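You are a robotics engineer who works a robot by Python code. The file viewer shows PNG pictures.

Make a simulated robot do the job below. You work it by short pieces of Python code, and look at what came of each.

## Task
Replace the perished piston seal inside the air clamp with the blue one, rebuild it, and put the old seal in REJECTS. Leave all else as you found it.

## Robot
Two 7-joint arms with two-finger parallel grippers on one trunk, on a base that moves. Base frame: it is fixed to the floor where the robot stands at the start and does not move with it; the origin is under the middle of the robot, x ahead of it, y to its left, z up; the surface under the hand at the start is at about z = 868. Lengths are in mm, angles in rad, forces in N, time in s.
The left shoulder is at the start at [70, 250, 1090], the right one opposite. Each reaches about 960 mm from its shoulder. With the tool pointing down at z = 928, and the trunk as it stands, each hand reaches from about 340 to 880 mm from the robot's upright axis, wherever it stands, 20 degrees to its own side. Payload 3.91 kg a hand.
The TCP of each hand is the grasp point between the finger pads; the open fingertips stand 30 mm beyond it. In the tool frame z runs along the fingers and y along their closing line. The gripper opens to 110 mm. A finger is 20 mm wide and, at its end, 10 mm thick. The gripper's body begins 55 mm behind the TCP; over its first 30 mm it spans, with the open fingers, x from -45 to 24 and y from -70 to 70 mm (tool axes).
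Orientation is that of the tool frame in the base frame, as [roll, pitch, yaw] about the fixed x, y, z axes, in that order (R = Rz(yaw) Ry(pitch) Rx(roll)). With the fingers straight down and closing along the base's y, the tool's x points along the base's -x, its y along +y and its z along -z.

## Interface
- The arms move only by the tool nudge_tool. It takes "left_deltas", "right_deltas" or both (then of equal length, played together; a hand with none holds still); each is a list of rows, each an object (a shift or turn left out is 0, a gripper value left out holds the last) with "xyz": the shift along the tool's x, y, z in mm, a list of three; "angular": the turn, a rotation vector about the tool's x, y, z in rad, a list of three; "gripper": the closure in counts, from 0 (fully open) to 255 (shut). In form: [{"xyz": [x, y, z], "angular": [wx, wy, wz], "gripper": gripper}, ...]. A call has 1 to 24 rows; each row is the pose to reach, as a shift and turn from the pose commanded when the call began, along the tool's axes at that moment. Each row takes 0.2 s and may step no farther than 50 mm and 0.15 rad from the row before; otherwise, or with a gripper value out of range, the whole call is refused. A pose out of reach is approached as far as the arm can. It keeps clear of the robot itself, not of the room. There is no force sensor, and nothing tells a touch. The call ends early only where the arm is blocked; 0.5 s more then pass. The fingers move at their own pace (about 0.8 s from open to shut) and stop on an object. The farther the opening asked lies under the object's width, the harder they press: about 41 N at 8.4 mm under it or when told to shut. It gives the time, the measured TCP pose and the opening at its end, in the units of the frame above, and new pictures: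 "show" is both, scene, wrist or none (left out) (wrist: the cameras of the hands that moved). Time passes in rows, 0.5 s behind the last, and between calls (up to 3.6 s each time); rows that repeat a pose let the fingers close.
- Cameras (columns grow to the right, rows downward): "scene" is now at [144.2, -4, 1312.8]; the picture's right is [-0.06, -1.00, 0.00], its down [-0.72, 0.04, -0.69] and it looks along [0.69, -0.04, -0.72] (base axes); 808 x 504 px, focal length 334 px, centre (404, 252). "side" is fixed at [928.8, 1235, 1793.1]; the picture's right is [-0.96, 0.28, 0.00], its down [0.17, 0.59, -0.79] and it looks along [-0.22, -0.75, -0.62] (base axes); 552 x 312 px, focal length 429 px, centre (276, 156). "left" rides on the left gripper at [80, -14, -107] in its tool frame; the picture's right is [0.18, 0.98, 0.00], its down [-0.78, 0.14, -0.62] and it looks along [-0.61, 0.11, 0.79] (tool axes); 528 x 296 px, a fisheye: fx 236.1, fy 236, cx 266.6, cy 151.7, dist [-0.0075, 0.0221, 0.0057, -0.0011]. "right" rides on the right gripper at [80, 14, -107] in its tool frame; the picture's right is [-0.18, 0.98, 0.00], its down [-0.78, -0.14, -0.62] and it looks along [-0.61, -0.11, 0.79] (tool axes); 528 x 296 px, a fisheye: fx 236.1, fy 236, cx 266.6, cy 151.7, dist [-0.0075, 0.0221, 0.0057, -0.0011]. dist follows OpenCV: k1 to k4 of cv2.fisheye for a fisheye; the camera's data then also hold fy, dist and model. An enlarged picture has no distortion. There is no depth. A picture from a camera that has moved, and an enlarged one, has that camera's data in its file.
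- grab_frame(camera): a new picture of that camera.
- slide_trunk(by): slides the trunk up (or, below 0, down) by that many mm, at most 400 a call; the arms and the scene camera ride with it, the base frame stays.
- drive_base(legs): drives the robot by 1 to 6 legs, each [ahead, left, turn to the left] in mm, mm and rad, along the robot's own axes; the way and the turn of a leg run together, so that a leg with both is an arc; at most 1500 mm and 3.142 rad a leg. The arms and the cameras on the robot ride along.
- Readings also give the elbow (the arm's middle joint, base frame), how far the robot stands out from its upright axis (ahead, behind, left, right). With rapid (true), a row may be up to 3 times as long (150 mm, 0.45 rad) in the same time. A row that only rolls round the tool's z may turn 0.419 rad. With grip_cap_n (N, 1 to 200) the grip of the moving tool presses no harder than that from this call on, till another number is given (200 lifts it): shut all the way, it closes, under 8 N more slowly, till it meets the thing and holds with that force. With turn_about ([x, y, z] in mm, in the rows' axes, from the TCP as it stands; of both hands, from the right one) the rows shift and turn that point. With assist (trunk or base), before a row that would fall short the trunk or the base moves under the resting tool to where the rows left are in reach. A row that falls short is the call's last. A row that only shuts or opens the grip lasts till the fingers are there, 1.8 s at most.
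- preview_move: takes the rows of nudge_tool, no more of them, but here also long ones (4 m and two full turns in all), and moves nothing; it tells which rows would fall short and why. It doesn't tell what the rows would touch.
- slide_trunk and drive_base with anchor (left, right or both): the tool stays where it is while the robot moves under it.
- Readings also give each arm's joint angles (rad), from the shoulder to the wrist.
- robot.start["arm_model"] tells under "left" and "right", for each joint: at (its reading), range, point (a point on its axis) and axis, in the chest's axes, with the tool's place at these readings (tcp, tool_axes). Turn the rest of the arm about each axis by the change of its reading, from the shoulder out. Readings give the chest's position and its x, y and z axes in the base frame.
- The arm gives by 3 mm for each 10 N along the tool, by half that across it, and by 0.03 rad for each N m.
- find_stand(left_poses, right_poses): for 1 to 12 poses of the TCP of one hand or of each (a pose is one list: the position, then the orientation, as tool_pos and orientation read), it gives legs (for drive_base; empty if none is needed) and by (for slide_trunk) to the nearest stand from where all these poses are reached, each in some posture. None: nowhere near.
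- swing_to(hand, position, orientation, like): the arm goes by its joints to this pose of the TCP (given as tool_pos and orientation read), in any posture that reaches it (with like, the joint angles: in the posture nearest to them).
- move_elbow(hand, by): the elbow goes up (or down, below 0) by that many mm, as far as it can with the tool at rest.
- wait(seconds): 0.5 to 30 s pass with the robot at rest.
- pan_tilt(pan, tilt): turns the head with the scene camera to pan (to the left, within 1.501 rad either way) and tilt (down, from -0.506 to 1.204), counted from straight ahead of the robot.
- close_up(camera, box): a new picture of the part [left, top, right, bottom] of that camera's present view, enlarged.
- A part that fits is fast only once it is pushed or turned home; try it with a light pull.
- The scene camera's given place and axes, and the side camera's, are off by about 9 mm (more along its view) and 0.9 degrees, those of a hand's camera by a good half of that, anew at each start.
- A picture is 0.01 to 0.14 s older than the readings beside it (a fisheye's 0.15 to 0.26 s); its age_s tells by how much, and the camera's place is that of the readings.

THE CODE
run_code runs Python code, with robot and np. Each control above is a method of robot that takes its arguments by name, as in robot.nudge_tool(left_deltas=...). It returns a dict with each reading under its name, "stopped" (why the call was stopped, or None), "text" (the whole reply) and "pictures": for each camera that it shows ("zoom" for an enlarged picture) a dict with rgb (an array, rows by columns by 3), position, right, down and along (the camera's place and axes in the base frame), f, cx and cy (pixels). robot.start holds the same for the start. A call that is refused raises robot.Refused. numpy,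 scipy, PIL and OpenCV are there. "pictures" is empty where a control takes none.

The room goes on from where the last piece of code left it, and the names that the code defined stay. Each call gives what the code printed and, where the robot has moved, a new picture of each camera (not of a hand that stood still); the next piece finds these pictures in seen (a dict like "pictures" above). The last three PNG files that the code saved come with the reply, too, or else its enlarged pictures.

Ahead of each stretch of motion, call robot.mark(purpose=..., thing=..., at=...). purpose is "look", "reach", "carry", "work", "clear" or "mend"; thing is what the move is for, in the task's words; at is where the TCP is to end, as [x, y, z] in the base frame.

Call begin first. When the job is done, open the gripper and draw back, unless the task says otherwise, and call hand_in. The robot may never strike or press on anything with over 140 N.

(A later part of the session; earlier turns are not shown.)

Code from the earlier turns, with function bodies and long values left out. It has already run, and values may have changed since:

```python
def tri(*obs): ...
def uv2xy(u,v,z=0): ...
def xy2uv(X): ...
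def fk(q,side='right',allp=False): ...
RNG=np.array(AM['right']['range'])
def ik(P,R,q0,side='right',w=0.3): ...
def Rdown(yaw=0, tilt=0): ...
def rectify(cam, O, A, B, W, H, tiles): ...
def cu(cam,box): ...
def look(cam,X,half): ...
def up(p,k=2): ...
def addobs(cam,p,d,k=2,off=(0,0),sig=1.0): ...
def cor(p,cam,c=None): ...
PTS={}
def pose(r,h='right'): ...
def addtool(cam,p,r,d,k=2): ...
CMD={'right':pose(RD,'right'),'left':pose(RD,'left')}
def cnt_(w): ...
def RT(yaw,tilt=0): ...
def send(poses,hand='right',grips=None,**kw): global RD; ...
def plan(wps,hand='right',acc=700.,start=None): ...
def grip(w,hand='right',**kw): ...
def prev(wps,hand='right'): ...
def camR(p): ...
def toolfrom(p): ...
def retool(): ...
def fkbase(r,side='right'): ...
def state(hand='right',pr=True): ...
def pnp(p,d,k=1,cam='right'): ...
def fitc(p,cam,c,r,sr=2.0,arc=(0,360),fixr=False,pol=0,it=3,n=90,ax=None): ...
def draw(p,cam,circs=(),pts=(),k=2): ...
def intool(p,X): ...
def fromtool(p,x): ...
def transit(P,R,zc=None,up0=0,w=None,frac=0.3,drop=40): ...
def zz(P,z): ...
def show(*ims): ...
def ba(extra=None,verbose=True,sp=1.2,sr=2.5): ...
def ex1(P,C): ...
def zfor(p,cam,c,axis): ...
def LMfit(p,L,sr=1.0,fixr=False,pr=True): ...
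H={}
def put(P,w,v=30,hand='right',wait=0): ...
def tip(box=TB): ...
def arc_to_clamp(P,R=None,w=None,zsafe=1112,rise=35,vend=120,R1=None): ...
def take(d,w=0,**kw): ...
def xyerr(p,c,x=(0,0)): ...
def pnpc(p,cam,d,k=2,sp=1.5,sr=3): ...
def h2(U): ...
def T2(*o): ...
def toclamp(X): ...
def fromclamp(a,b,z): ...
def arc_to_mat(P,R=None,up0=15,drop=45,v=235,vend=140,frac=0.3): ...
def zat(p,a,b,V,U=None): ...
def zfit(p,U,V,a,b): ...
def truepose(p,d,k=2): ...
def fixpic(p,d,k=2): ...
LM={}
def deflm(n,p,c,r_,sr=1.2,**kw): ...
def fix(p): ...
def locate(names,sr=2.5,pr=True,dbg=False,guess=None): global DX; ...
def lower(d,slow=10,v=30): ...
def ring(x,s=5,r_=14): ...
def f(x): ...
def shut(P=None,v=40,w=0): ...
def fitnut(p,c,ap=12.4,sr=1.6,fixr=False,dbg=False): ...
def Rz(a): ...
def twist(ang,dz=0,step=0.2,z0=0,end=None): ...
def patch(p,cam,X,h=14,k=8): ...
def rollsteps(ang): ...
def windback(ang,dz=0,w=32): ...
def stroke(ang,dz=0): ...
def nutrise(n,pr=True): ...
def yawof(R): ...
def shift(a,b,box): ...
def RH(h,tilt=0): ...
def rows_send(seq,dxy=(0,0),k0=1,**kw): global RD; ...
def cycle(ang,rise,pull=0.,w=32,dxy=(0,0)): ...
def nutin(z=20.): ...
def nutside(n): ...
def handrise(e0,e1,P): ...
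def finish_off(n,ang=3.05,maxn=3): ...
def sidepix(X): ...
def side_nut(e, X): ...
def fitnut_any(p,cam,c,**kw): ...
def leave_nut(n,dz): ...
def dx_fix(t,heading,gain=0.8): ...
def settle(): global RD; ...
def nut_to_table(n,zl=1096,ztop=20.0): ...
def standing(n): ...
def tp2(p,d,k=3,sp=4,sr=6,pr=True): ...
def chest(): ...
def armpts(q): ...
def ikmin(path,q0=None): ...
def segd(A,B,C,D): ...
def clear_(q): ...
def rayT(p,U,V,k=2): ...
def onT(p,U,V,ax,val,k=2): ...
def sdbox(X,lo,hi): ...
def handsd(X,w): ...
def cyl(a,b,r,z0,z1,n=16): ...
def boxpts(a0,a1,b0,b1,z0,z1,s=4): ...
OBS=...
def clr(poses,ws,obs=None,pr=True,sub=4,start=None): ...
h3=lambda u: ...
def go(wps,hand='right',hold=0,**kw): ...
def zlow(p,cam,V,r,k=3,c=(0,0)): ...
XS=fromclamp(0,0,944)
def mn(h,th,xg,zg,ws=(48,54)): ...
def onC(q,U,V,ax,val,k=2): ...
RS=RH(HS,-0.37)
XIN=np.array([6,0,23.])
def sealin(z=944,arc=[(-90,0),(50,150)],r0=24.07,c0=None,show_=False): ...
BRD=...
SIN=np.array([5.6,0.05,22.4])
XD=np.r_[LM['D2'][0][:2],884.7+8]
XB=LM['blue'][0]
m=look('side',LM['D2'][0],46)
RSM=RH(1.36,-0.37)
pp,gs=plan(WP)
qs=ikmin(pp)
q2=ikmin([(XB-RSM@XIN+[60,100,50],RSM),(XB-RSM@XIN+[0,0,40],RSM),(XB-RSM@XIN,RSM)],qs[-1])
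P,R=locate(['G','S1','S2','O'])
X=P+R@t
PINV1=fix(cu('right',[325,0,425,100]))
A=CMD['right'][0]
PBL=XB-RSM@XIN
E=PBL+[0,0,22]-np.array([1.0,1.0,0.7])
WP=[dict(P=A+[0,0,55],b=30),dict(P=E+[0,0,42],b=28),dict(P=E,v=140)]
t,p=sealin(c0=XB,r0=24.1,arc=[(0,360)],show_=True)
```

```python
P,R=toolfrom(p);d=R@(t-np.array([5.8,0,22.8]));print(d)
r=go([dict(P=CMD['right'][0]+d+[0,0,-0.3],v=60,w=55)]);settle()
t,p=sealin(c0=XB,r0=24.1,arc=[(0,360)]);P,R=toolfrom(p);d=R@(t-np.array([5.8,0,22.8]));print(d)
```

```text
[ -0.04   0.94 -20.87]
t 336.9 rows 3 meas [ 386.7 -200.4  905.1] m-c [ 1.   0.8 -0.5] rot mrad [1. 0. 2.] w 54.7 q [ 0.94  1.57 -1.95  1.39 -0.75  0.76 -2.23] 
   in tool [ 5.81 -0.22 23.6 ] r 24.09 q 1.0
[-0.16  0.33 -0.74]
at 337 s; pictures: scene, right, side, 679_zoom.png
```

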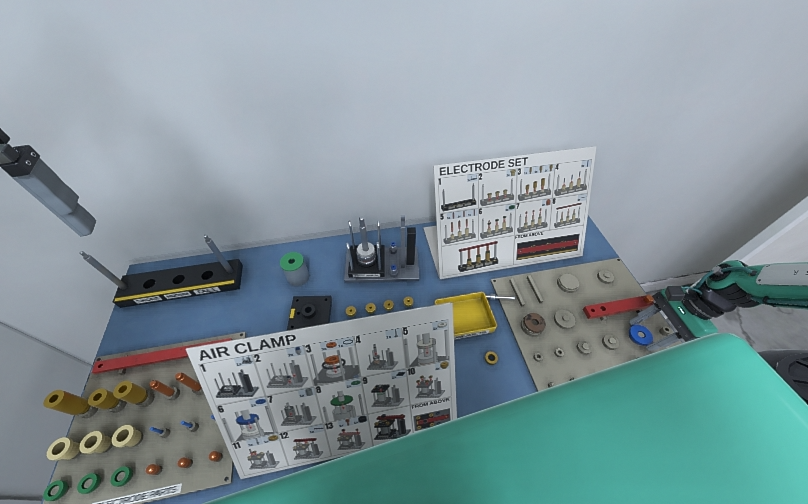

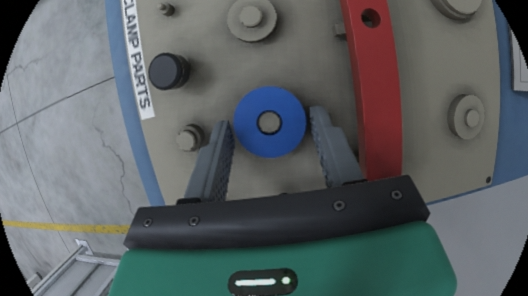

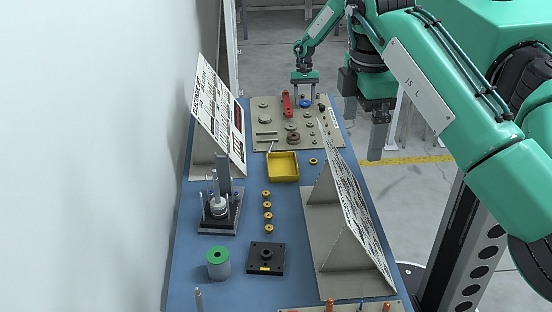

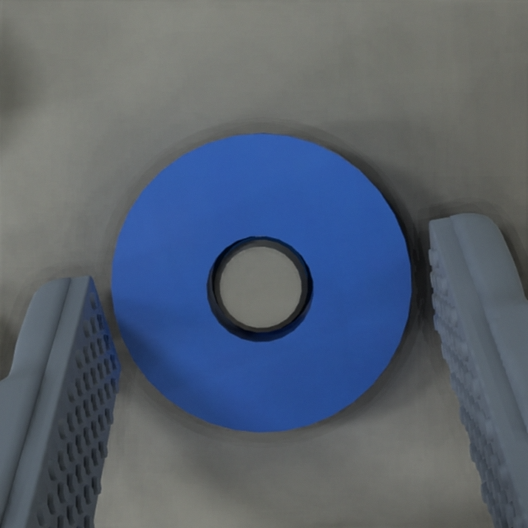

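```python
r=shut(CMD['right'][0]+[0,0.2,-0.6],v=20)
t,p=sealin(c0=XB,r0=24.07,arc=[(0,360)]);BIN=t
assert 45<r['right_width']<49
A=CMD['right'][0];E=fromclamp(0,0,1053+8+7)-RS@BIN-np.array([0,0.2,0])
robot.mark(purpose='carry',thing='blue seal',at=[float(x) for x in XS-RS@BIN])
dd=(E-A)[:2];dd/=np.linalg.norm(dd)
WP=[dict(P=A+[0,0,14],v=60,b=4),dict(P=A+[0,0,75],b=35),dict(P=np.r_[E[:2]-dd*230,1112],R=RH(0.75,-0.37),b=110),dict(P=np.r_[E[:2],1110],R=RS,b=18),dict(P=E,v=90)]
pp,gs=plan(WP);print(len(pp),E);clr(pp,46,{**OBS,**BRD},start=CMD['right']);prev(WP)
```

```text
t 338.8 rows 4 meas [ 386.9 -200.5  903.9] m-c [ 1.2  0.5 -1.1] rot mrad [ 3. -0.  2.] w 47.3 q [ 0.94  1.57 -1.95  1.38 -0.75  0.76 -2.24] 
   in tool [ 6.52 -0.01 22.13] r 24.11 q 0.88
20 [ 826.91  330.51 1086.28]
{'rod': (17.9, 'tip', 19), 'fork': (41.8, 'tip', 17), 'tFL': (54.8, 'tip', 19), 'tBL': (75.4, 'tip', 19), 'tFR': (65.9, 'tip', 19), 'tBR': (54.9, 'tip', 19), 'elb': (72.6, 'tip', 14), 'airb': (126.6, 'body', 14), 'wall': (91.1, 'cam', 19)}
20 every row is in reach
at 339 s; pictures: scene, right, side, 682_zoom.png
```

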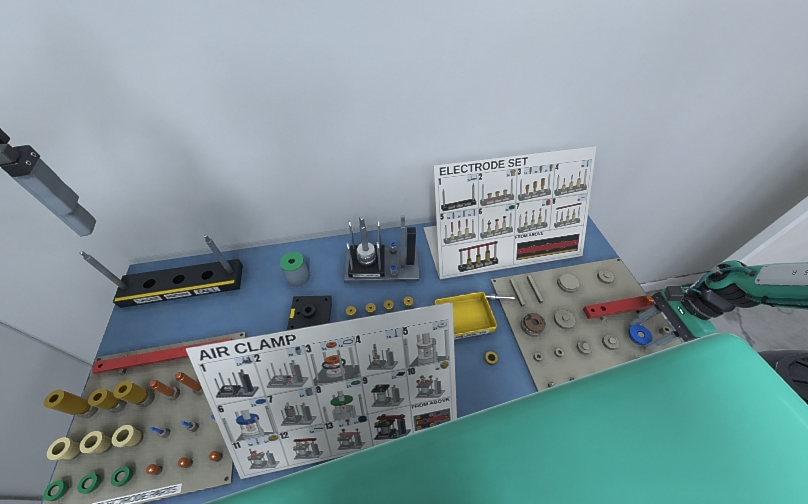

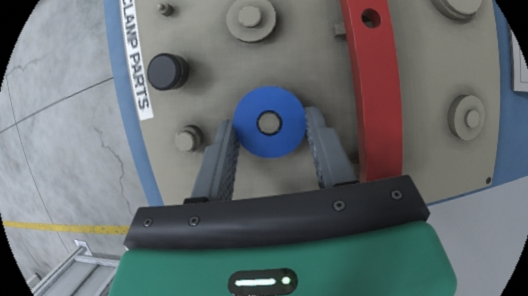

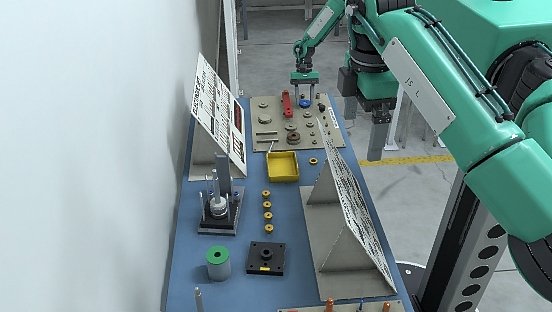

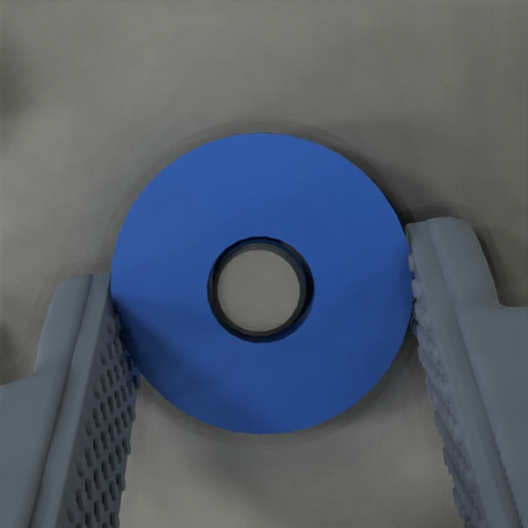

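```python
r=go(WP);settle();state()
t,p=sealin(c0=fromclamp(0,0,1068),r0=24.07,arc=[(-60,110),(150,260)])
K17=cu('right',[190,40,350,200])
show(draw(K17,'right',[(PTS['rod'],4.3)],[PTS[n] for n in ['tipFL','tipBL','tipFR','tipBR','fit','fit2','bFL2','bBL2']],k=3))
```

```text
t 343.9 rows 20 meas [ 826.   332.1 1087. ] m-c [-0.9  1.6  0.7] rot mrad [-4. -5.  5.] w 47.3 q [ 1.28  0.56 -1.54  1.63 -2.04  1.16  0.62] 
   cam-tool [ 825.7  329.6 1087.5] cam-c [-1.2 -0.9  1.2] rot [-2. -4.  8.]
   in tool [ 6.5   0.04 22.19] r 24.25 q 0.91
at 344 s; pictures: scene, right, side, v125.png
```

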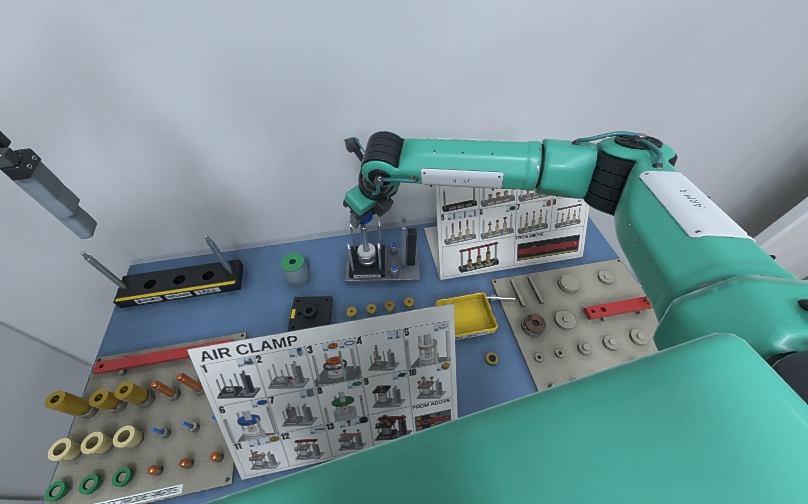

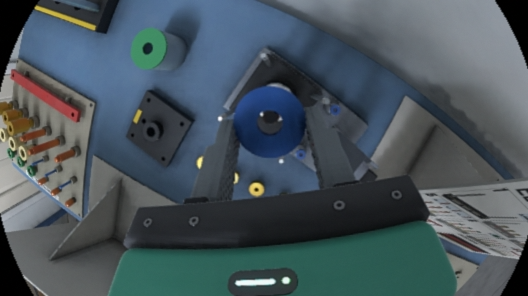

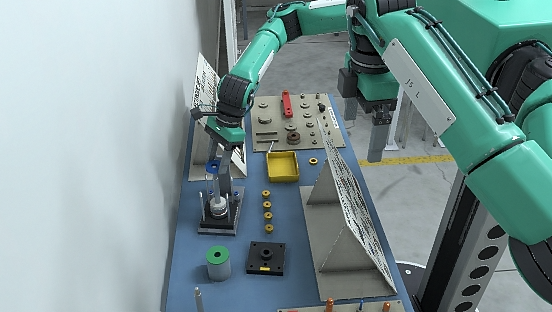

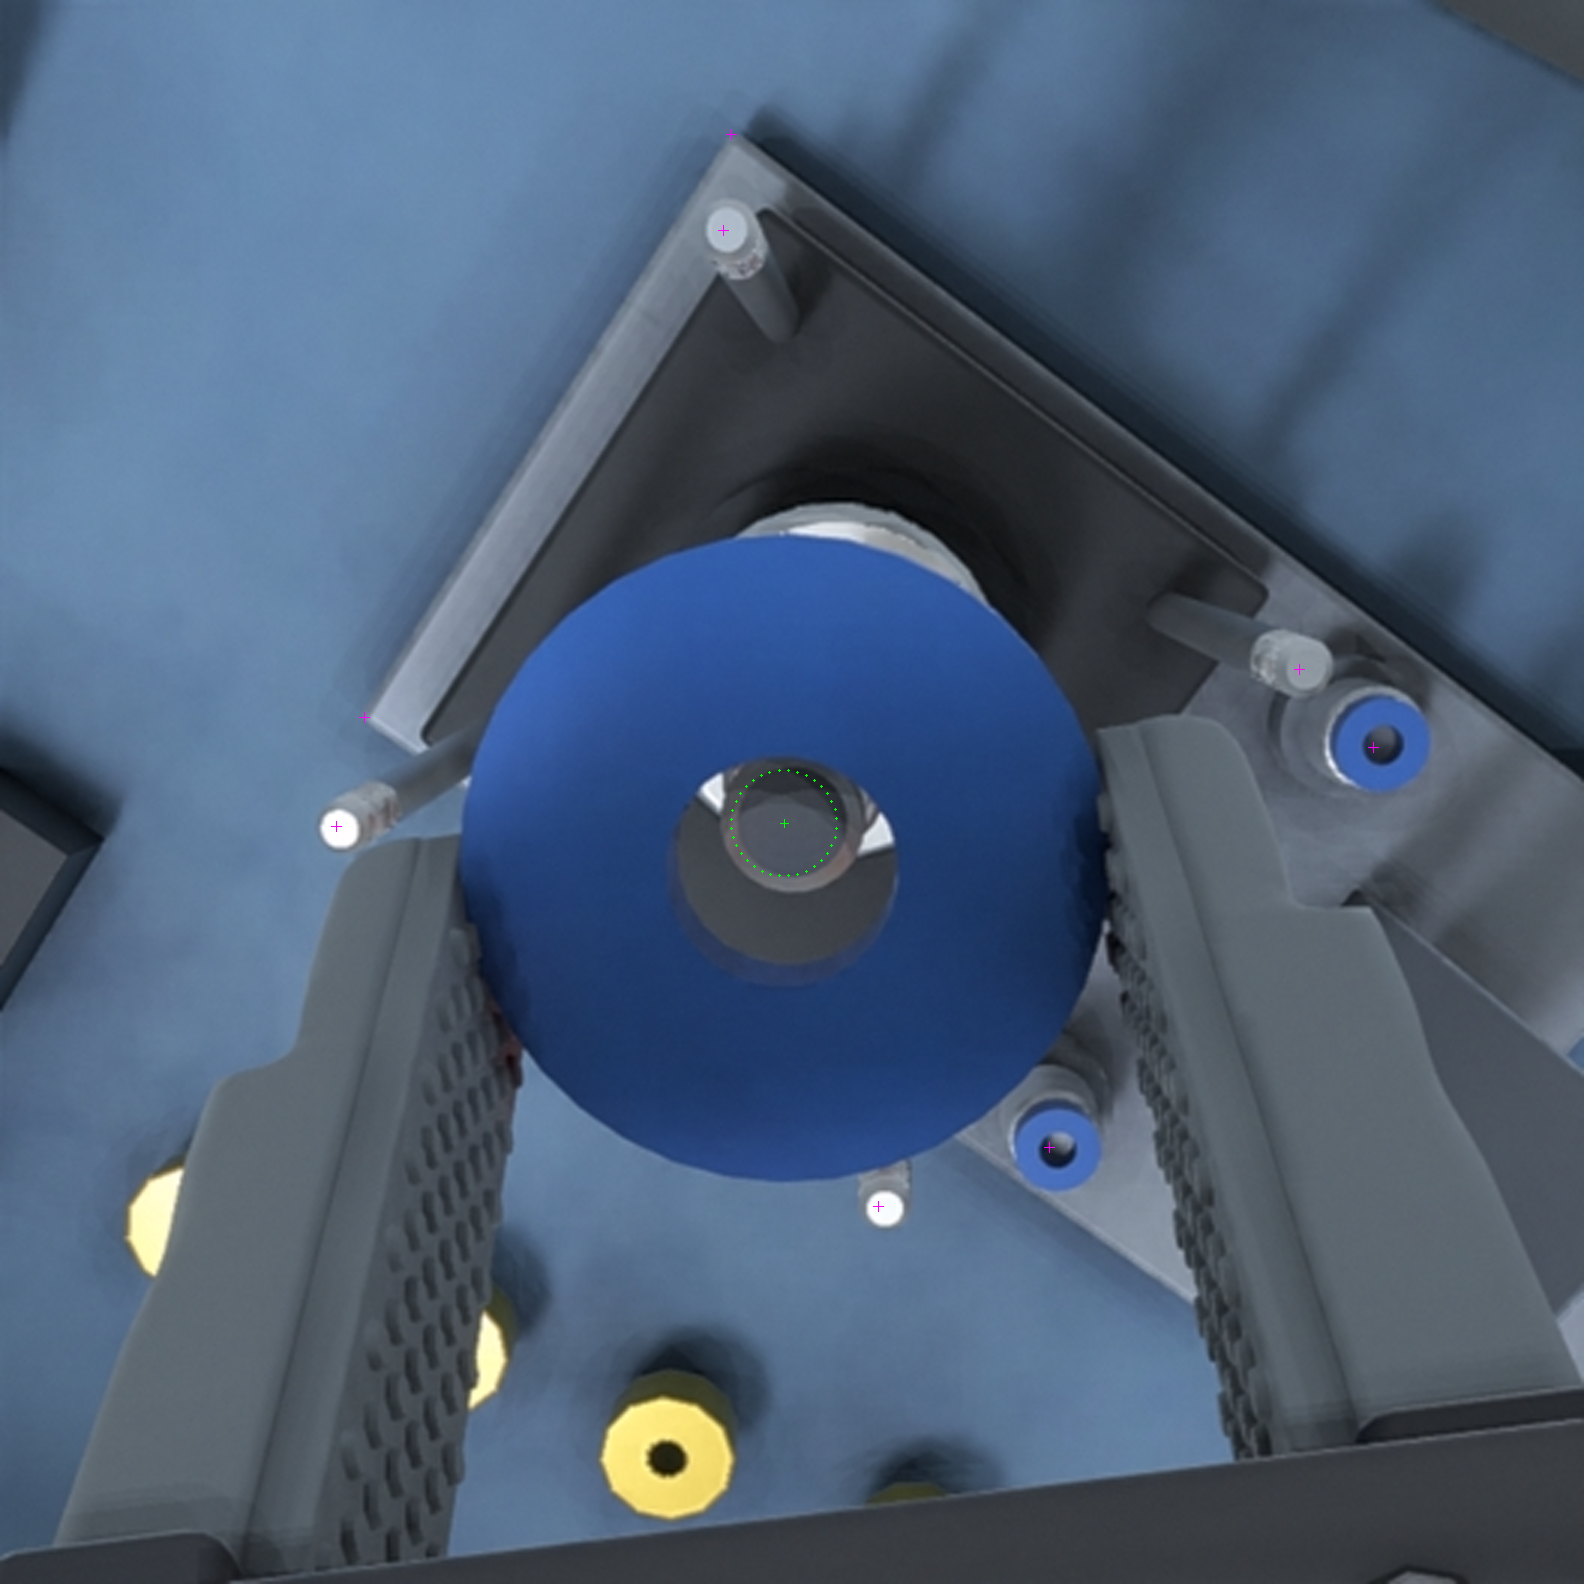

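```python
q17=tp2(K17,dict(tipFL=(340,829),tipBL=(727,229),tipBR=(1306,666),tipFR=(884,1208),fit2=(1382,743),fit=(1057,1148),bFL2=(368,719),bBL2=(737,132),rod=(788,826)),k=3,sp=2,sr=2.5)
for n in ['fit','fit2']: deflm(n,q17,PTS[n],6.5,sr=0.7)
for n in ['FL','BL','FR','BR']: deflm('t'+n,q17,PTS['tip'+n],2.0,sr=0.4)
BIN=t;X=fromtool(q17,BIN);print('seal',toclamp(X))
c,r_,qq=fitc(q17,'right',X,8.6,sr=0.8,arc=[(-60,110)],fixr=False);print('bore',toclamp(c),r_,qq)
c,r_,qq=fitc(q17,'right',PTS['rod']-[0,0,1.5],6,sr=0.7,arc=[(130,290)]);print('rod',toclamp(c),r_,qq)
P,R=locate(['tFL','tBL','tFR','tBR','fit','fit2']);print(toclamp(P+R@BIN))
```

```text
true [ 825.68  329.98 1086.55] [ -10.92  -10.99 1086.55] true-cmd [-1.23 -0.52  0.27] rot [ 0.4 -2.5  5.3] rms 0.38
{'tipFL': [0.0, -0.2], 'tipBL': [-0.3, -0.2], 'tipBR': [0.3, 0.7], 'tipFR': [0.4, 0.0], 'fit2': [-0.3, 0.7], 'fit': [-0.2, -0.2], 'bFL2': [0.4, -0.4], 'bBL2': [-0.6, -0.1], 'rod': [0.1, -0.4]}
fit [777.92 283.87 908.3 ] 6.69 0.74 [-0.28 -0.27  0.  ]
fit2 [850.35 256.06 908.3 ] 6.76 0.64 [ 0.28 -0.22  0.  ]
tFL [ 819.1  382.9 1003.1] 1.95 0.97 [-0.03  0.06  0.  ]
tBL [ 886.28  356.94 1003.1 ] 1.94 1.0 [-0.06 -0.07  0.  ]
tFR [ 793.29  315.71 1003.1 ] 1.95 0.96 [-0.01  0.07  0.  ]
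tBR [ 860.97  289.76 1003.1 ] 2.38 0.87 [ 0.46 -0.05  0.  ]
seal [  -0.86   -1.08 1068.25]
bore [  -0.87   -1.05 1068.25] 8.531403109739252 0.9047619047619048
rod [   0.39   -0.19 1051.5 ] 6.04922464784927 0.9
   true [ 825.71  330.06 1086.57] true-cmd [-1.21 -0.44  0.29] rot [ 0.1 -3.   6. ] {'tFL': 1.0, 'tBL': 1.0, 'tFR': 1.0, 'tBR': 0.68, 'fit': 0.9, 'fit2': 0.76} res [ 0.04 -0.02  0.05 -0.03 -0.02  0.    0.01  0.03 -0.03  0.05 -0.04 -0.04]
[  -0.87   -0.99 1068.27]
at 344 s; pictures: 696_zoom.png, 697_zoom.png, 698_zoom.png
```

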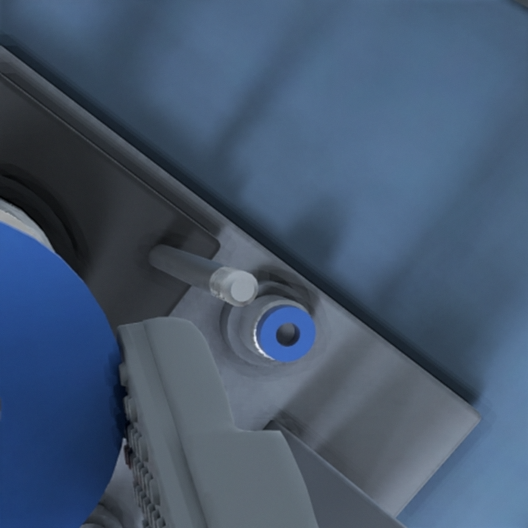

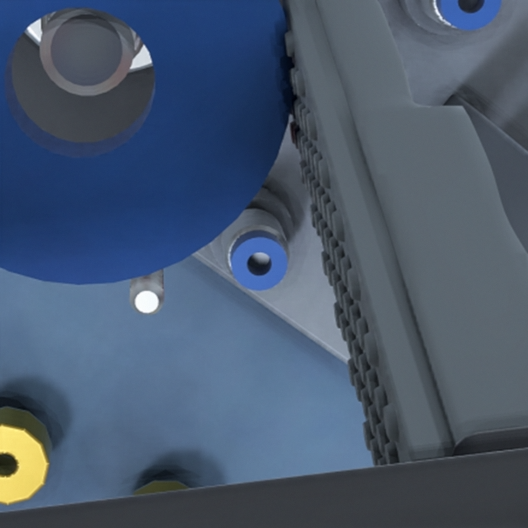

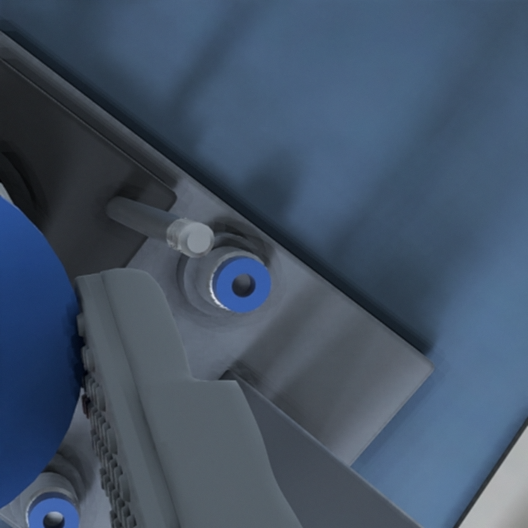

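```python
def cvec(a,b,z=0): return fromclamp(a,b,z)-fromclamp(0,0,0)
def sealoff(names=['tFL','tBL','tBR','fit','fit2'],inn=None):
    P,R=locate(names);X=toclamp(P+R@(BIN if inn is None else inn));print('   part at',X.round(2));return X
robot.mark(purpose='work',thing='blue seal',at=[float(x) for x in XS-RS@BIN])
C0=CMD['right'][0]+cvec(1.05,0.9)
r=go([dict(P=C0+[0,0,-6],v=40,b=2),dict(P=C0+[0,0,-30.5],v=60)]);settle()
X=sealoff(['tFL','tBL','tFR','tBR','fit','fit2']);t,p=sealin(c0=fromclamp(*X),arc=[(-60,110)],show_=True)
```

```text
t 345.6 rows 4 meas [ 826.9  331.7 1054.9] m-c [-1.3  0.7 -0.9] rot mrad [-5. -4.  5.] w 47.3 q [ 1.24  0.54 -1.55  1.6  -2.08  1.12  0.61] 
   true [ 827.15  330.48 1056.17] true-cmd [-1.07 -0.49  0.39] rot [-0.8 -3.3  5.7] {'tFL': 1.0, 'tBL': 1.0, 'tFR': 1.0, 'tBR': 0.72, 'fit': 0.86, 'fit2': 0.78} res [ 0.01  0.03  0.03 -0.   -0.03 -0.02  0.07  0.01 -0.08 -0.   -0.   -0.01]
   part at [   0.34   -0.1  1037.87]
   in tool [ 6.67  0.06 21.74] r 24.1 q 0.83
at 346 s; pictures: scene, right, side, v126.png
```

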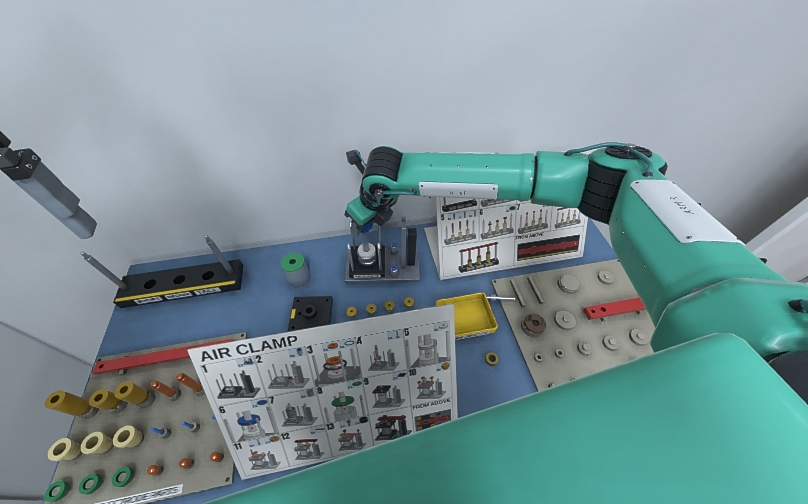

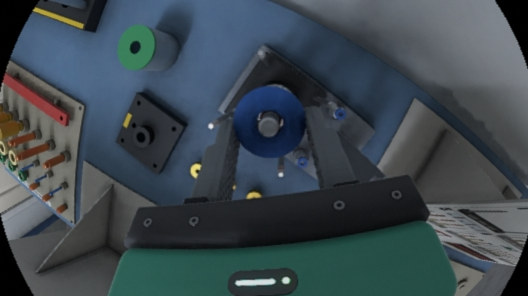

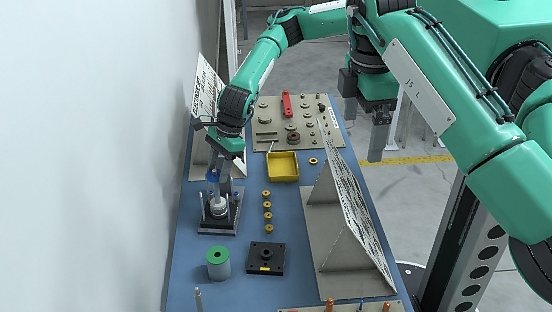

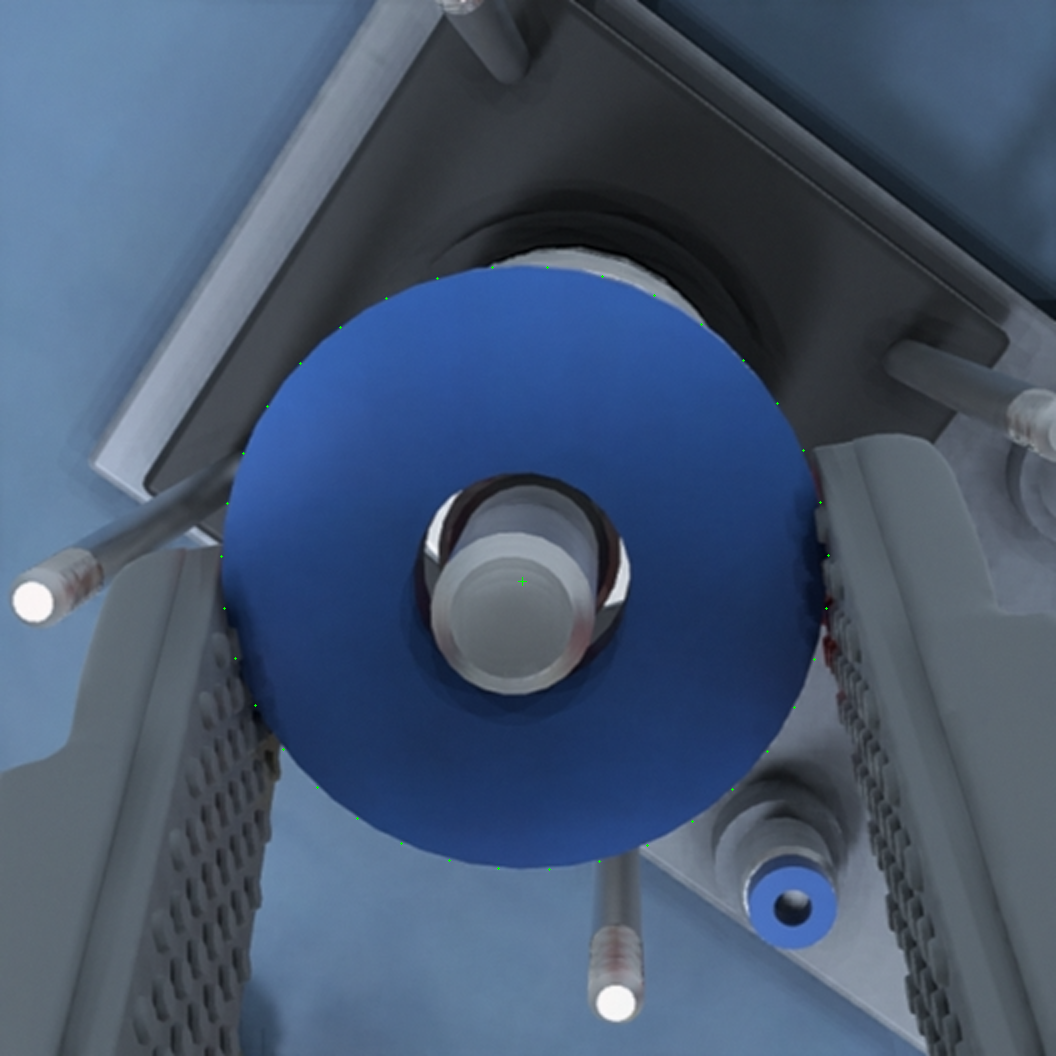

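```python
C0=CMD['right'][0]+cvec(-0.1,0.05)
r=go([dict(P=C0+[0,0,-16],v=30,b=3),dict(P=C0+[0,0,-86],v=65)]);settle()
X=sealoff(['tFL','tBL','tBR']);t,p=sealin(c0=fromclamp(*X),arc=[(-60,110)],show_=True)
SS3=look('side',fromclamp(0,0,965),46);show(up(SS3,3))
```

```text
t 348.3 rows 9 meas [827.1 332.4 970.5] m-c [-1.   1.3  0.7] rot mrad [-5. -4.  5.] w 47.3 q [ 1.13  0.49 -1.58  1.47 -2.16  1.    0.59] 
   true [827.72 331.05 971.2 ] true-cmd [-0.42  0.    1.42] rot [-3.5 -4.3  5.9] {'tFL': 1.0, 'tBL': 1.0, 'tBR': 0.62} res [-0.02 -0.09 -0.03  0.06  0.05  0.02]
   part at [  0.71   0.61 952.9 ]
   in tool [ 6.5   0.05 22.28] r 24.13 q 0.74
at 349 s; pictures: scene, right, side, v127.png, v128.png
```

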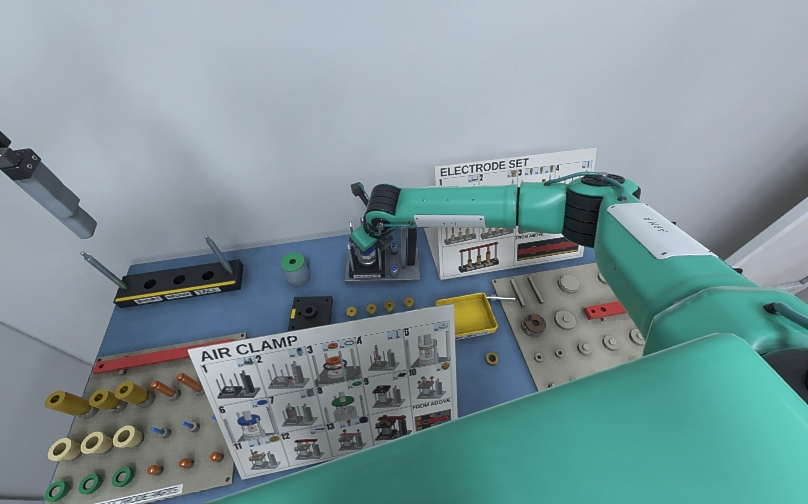

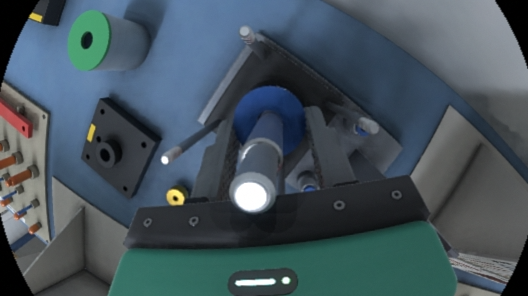

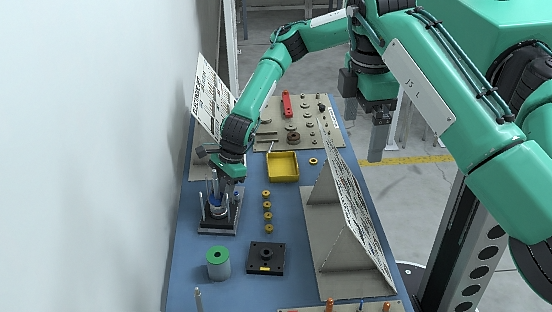

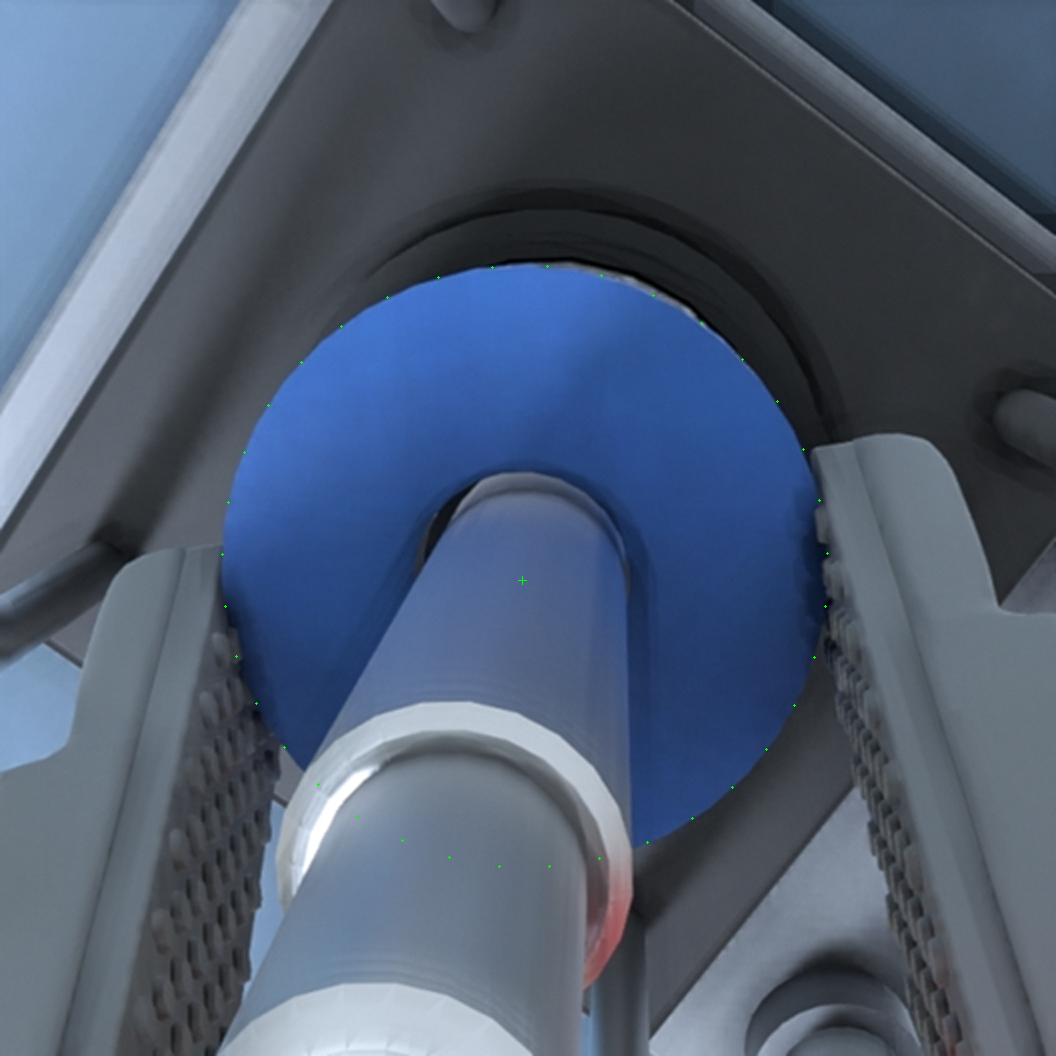

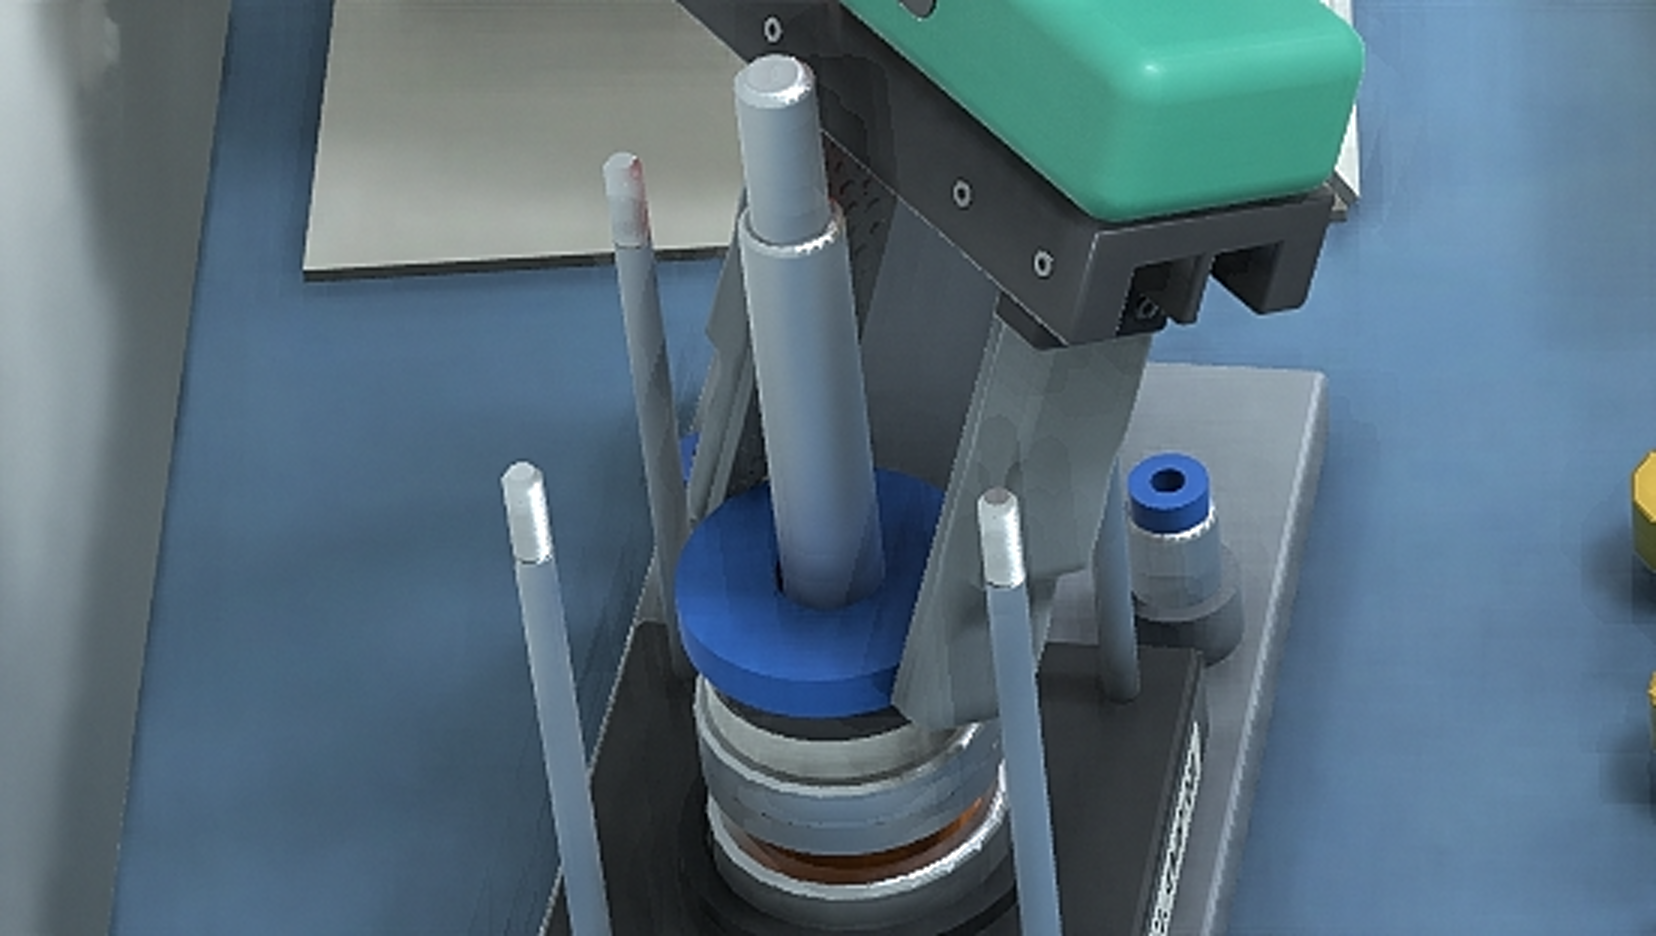

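```python
C0=CMD['right'][0]+cvec(-0.55,-0.6)
r=go([dict(P=C0+[0,0,-5],v=30,b=1),dict(P=C0+[0,0,-12.5],v=16)]);settle()
X=sealoff(['tFL','tBL','tBR']);t,p=sealin(c0=fromclamp(*X),arc=[(-60,110)],show_=True)
SS4=look('side',fromclamp(0,0,965),46);show(up(SS4,3))
```

```text
t 349.6 rows 4 meas [828.4 332.8 961.3] m-c [1.  2.1 4. ] rot mrad [-2. -7.  5.] w 47.3 q [ 1.11  0.49 -1.58  1.45 -2.17  0.98  0.59] 
   true [827.44 330.75 962.22] true-cmd [0.03 0.06 4.94] rot [ 3.6 -5.5  4.2] {'tFL': 1.0, 'tBL': 0.98, 'tBR': 0.66} res [-0.02 -0.11 -0.05  0.09  0.07  0.02]
   part at [  0.55   0.33 943.98]
   in tool [ 6.6   0.07 22.02] r 24.32 q 0.71
at 350 s; pictures: scene, right, side, v129.png, v130.png
```

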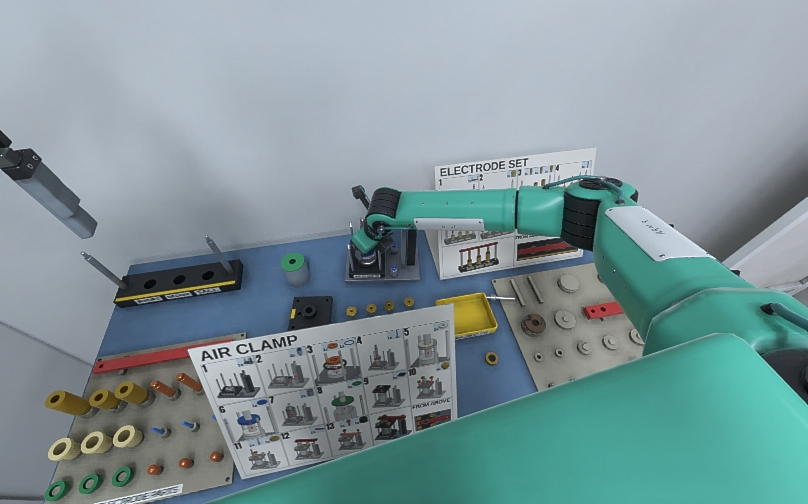

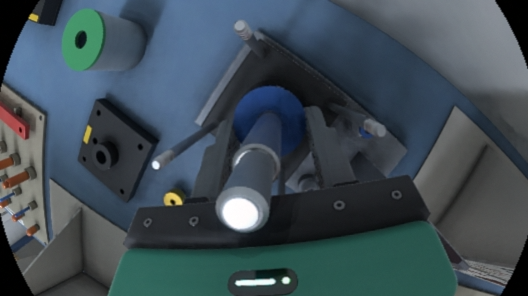

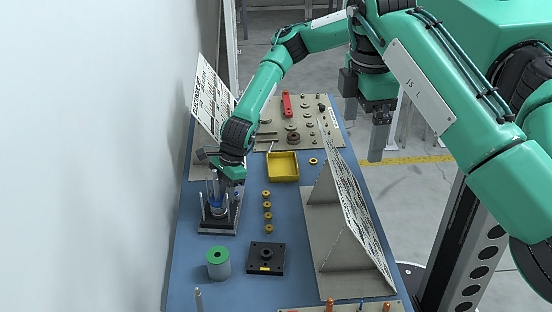

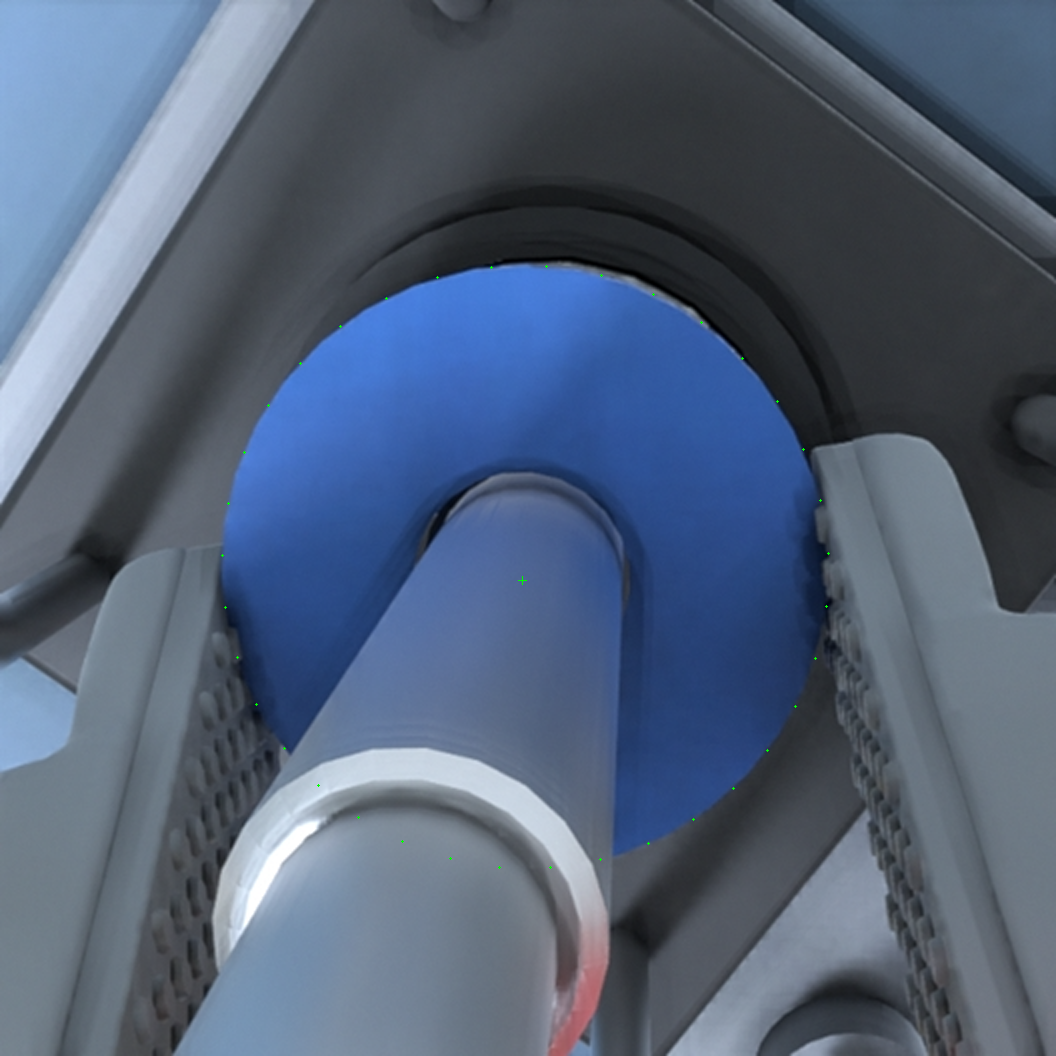

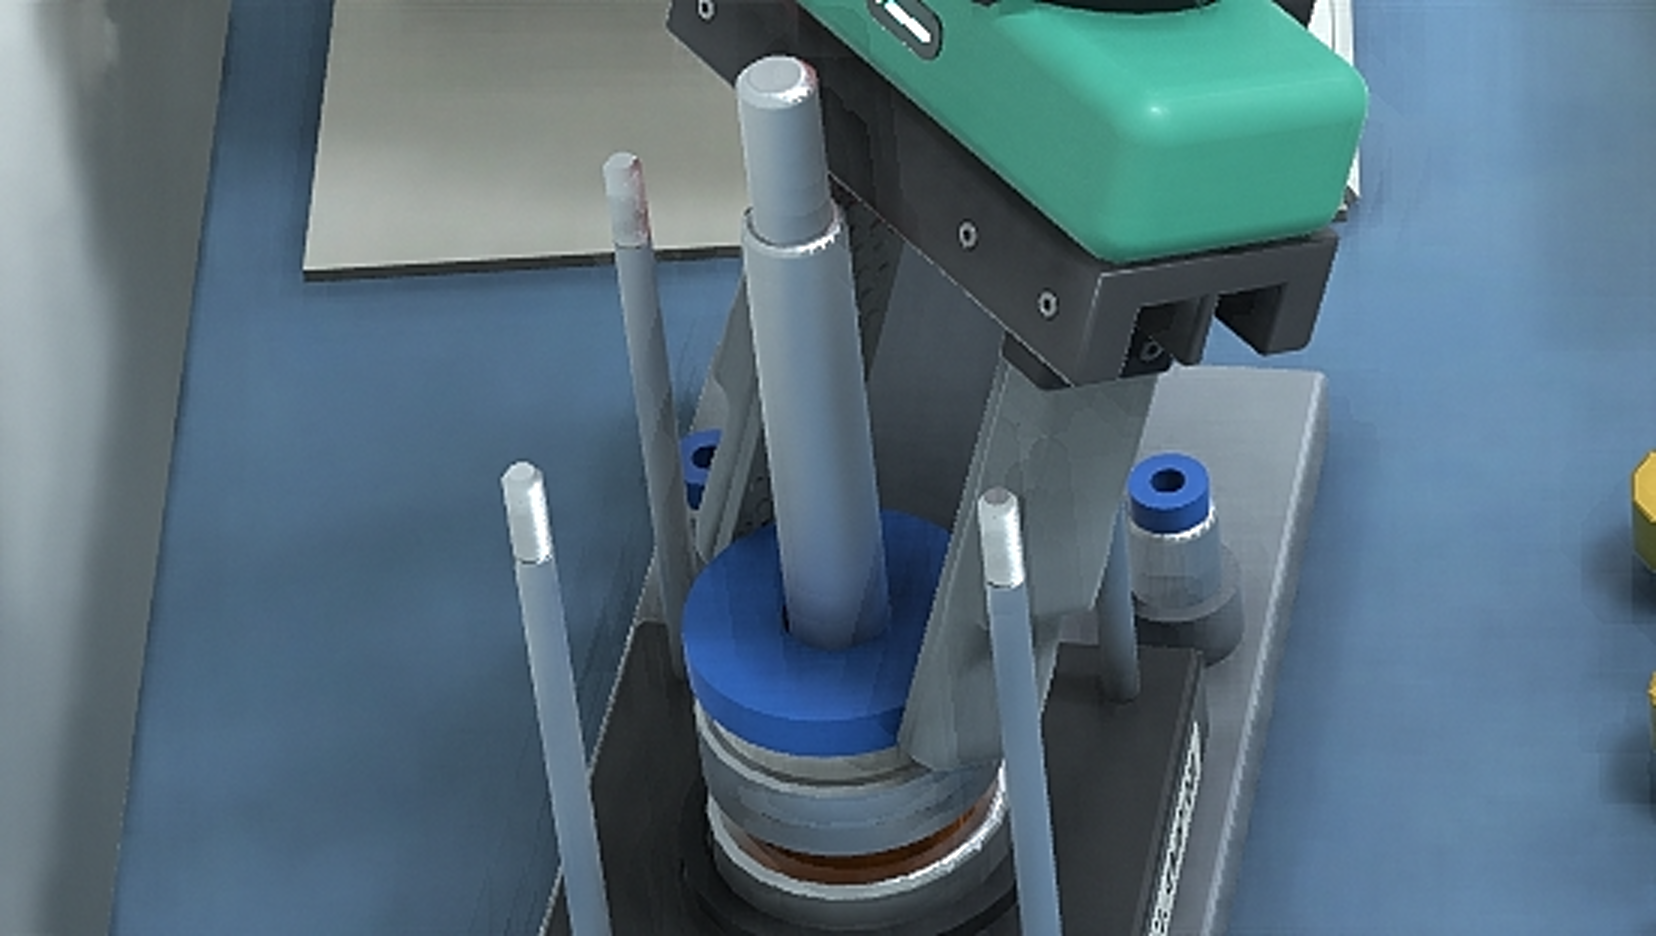

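```python
CP=CMD['right'][0]
r=go([dict(P=CP+[0,0,5.4],v=18)]);settle()
X=sealoff(['tFL','tBL','tBR']);t,p=sealin(c0=fromclamp(*X),arc=[(-60,110)])
SS5=look('side',fromclamp(0,0,965),46);show(up(SS5,3))
```

```text
t 351.2 rows 3 meas [826.6 332.3 962.7] m-c [-0.8  1.6  0. ] rot mrad [ 3. -2.  4.] w 47.3 q [ 1.12  0.49 -1.58  1.45 -2.16  0.98  0.58] 
   true [827.62 330.67 963.76] true-cmd [ 0.21 -0.02  1.08] rot [ 1.2 -0.4  4.8] {'tFL': 1.0, 'tBL': 1.0, 'tBR': 0.54} res [-0.05 -0.06  0.03  0.05  0.02  0.02]
   part at [  0.66   0.25 945.44]
   in tool [ 6.55  0.05 22.1 ] r 24.07 q 0.67
at 352 s; pictures: scene, side, v131.png
```

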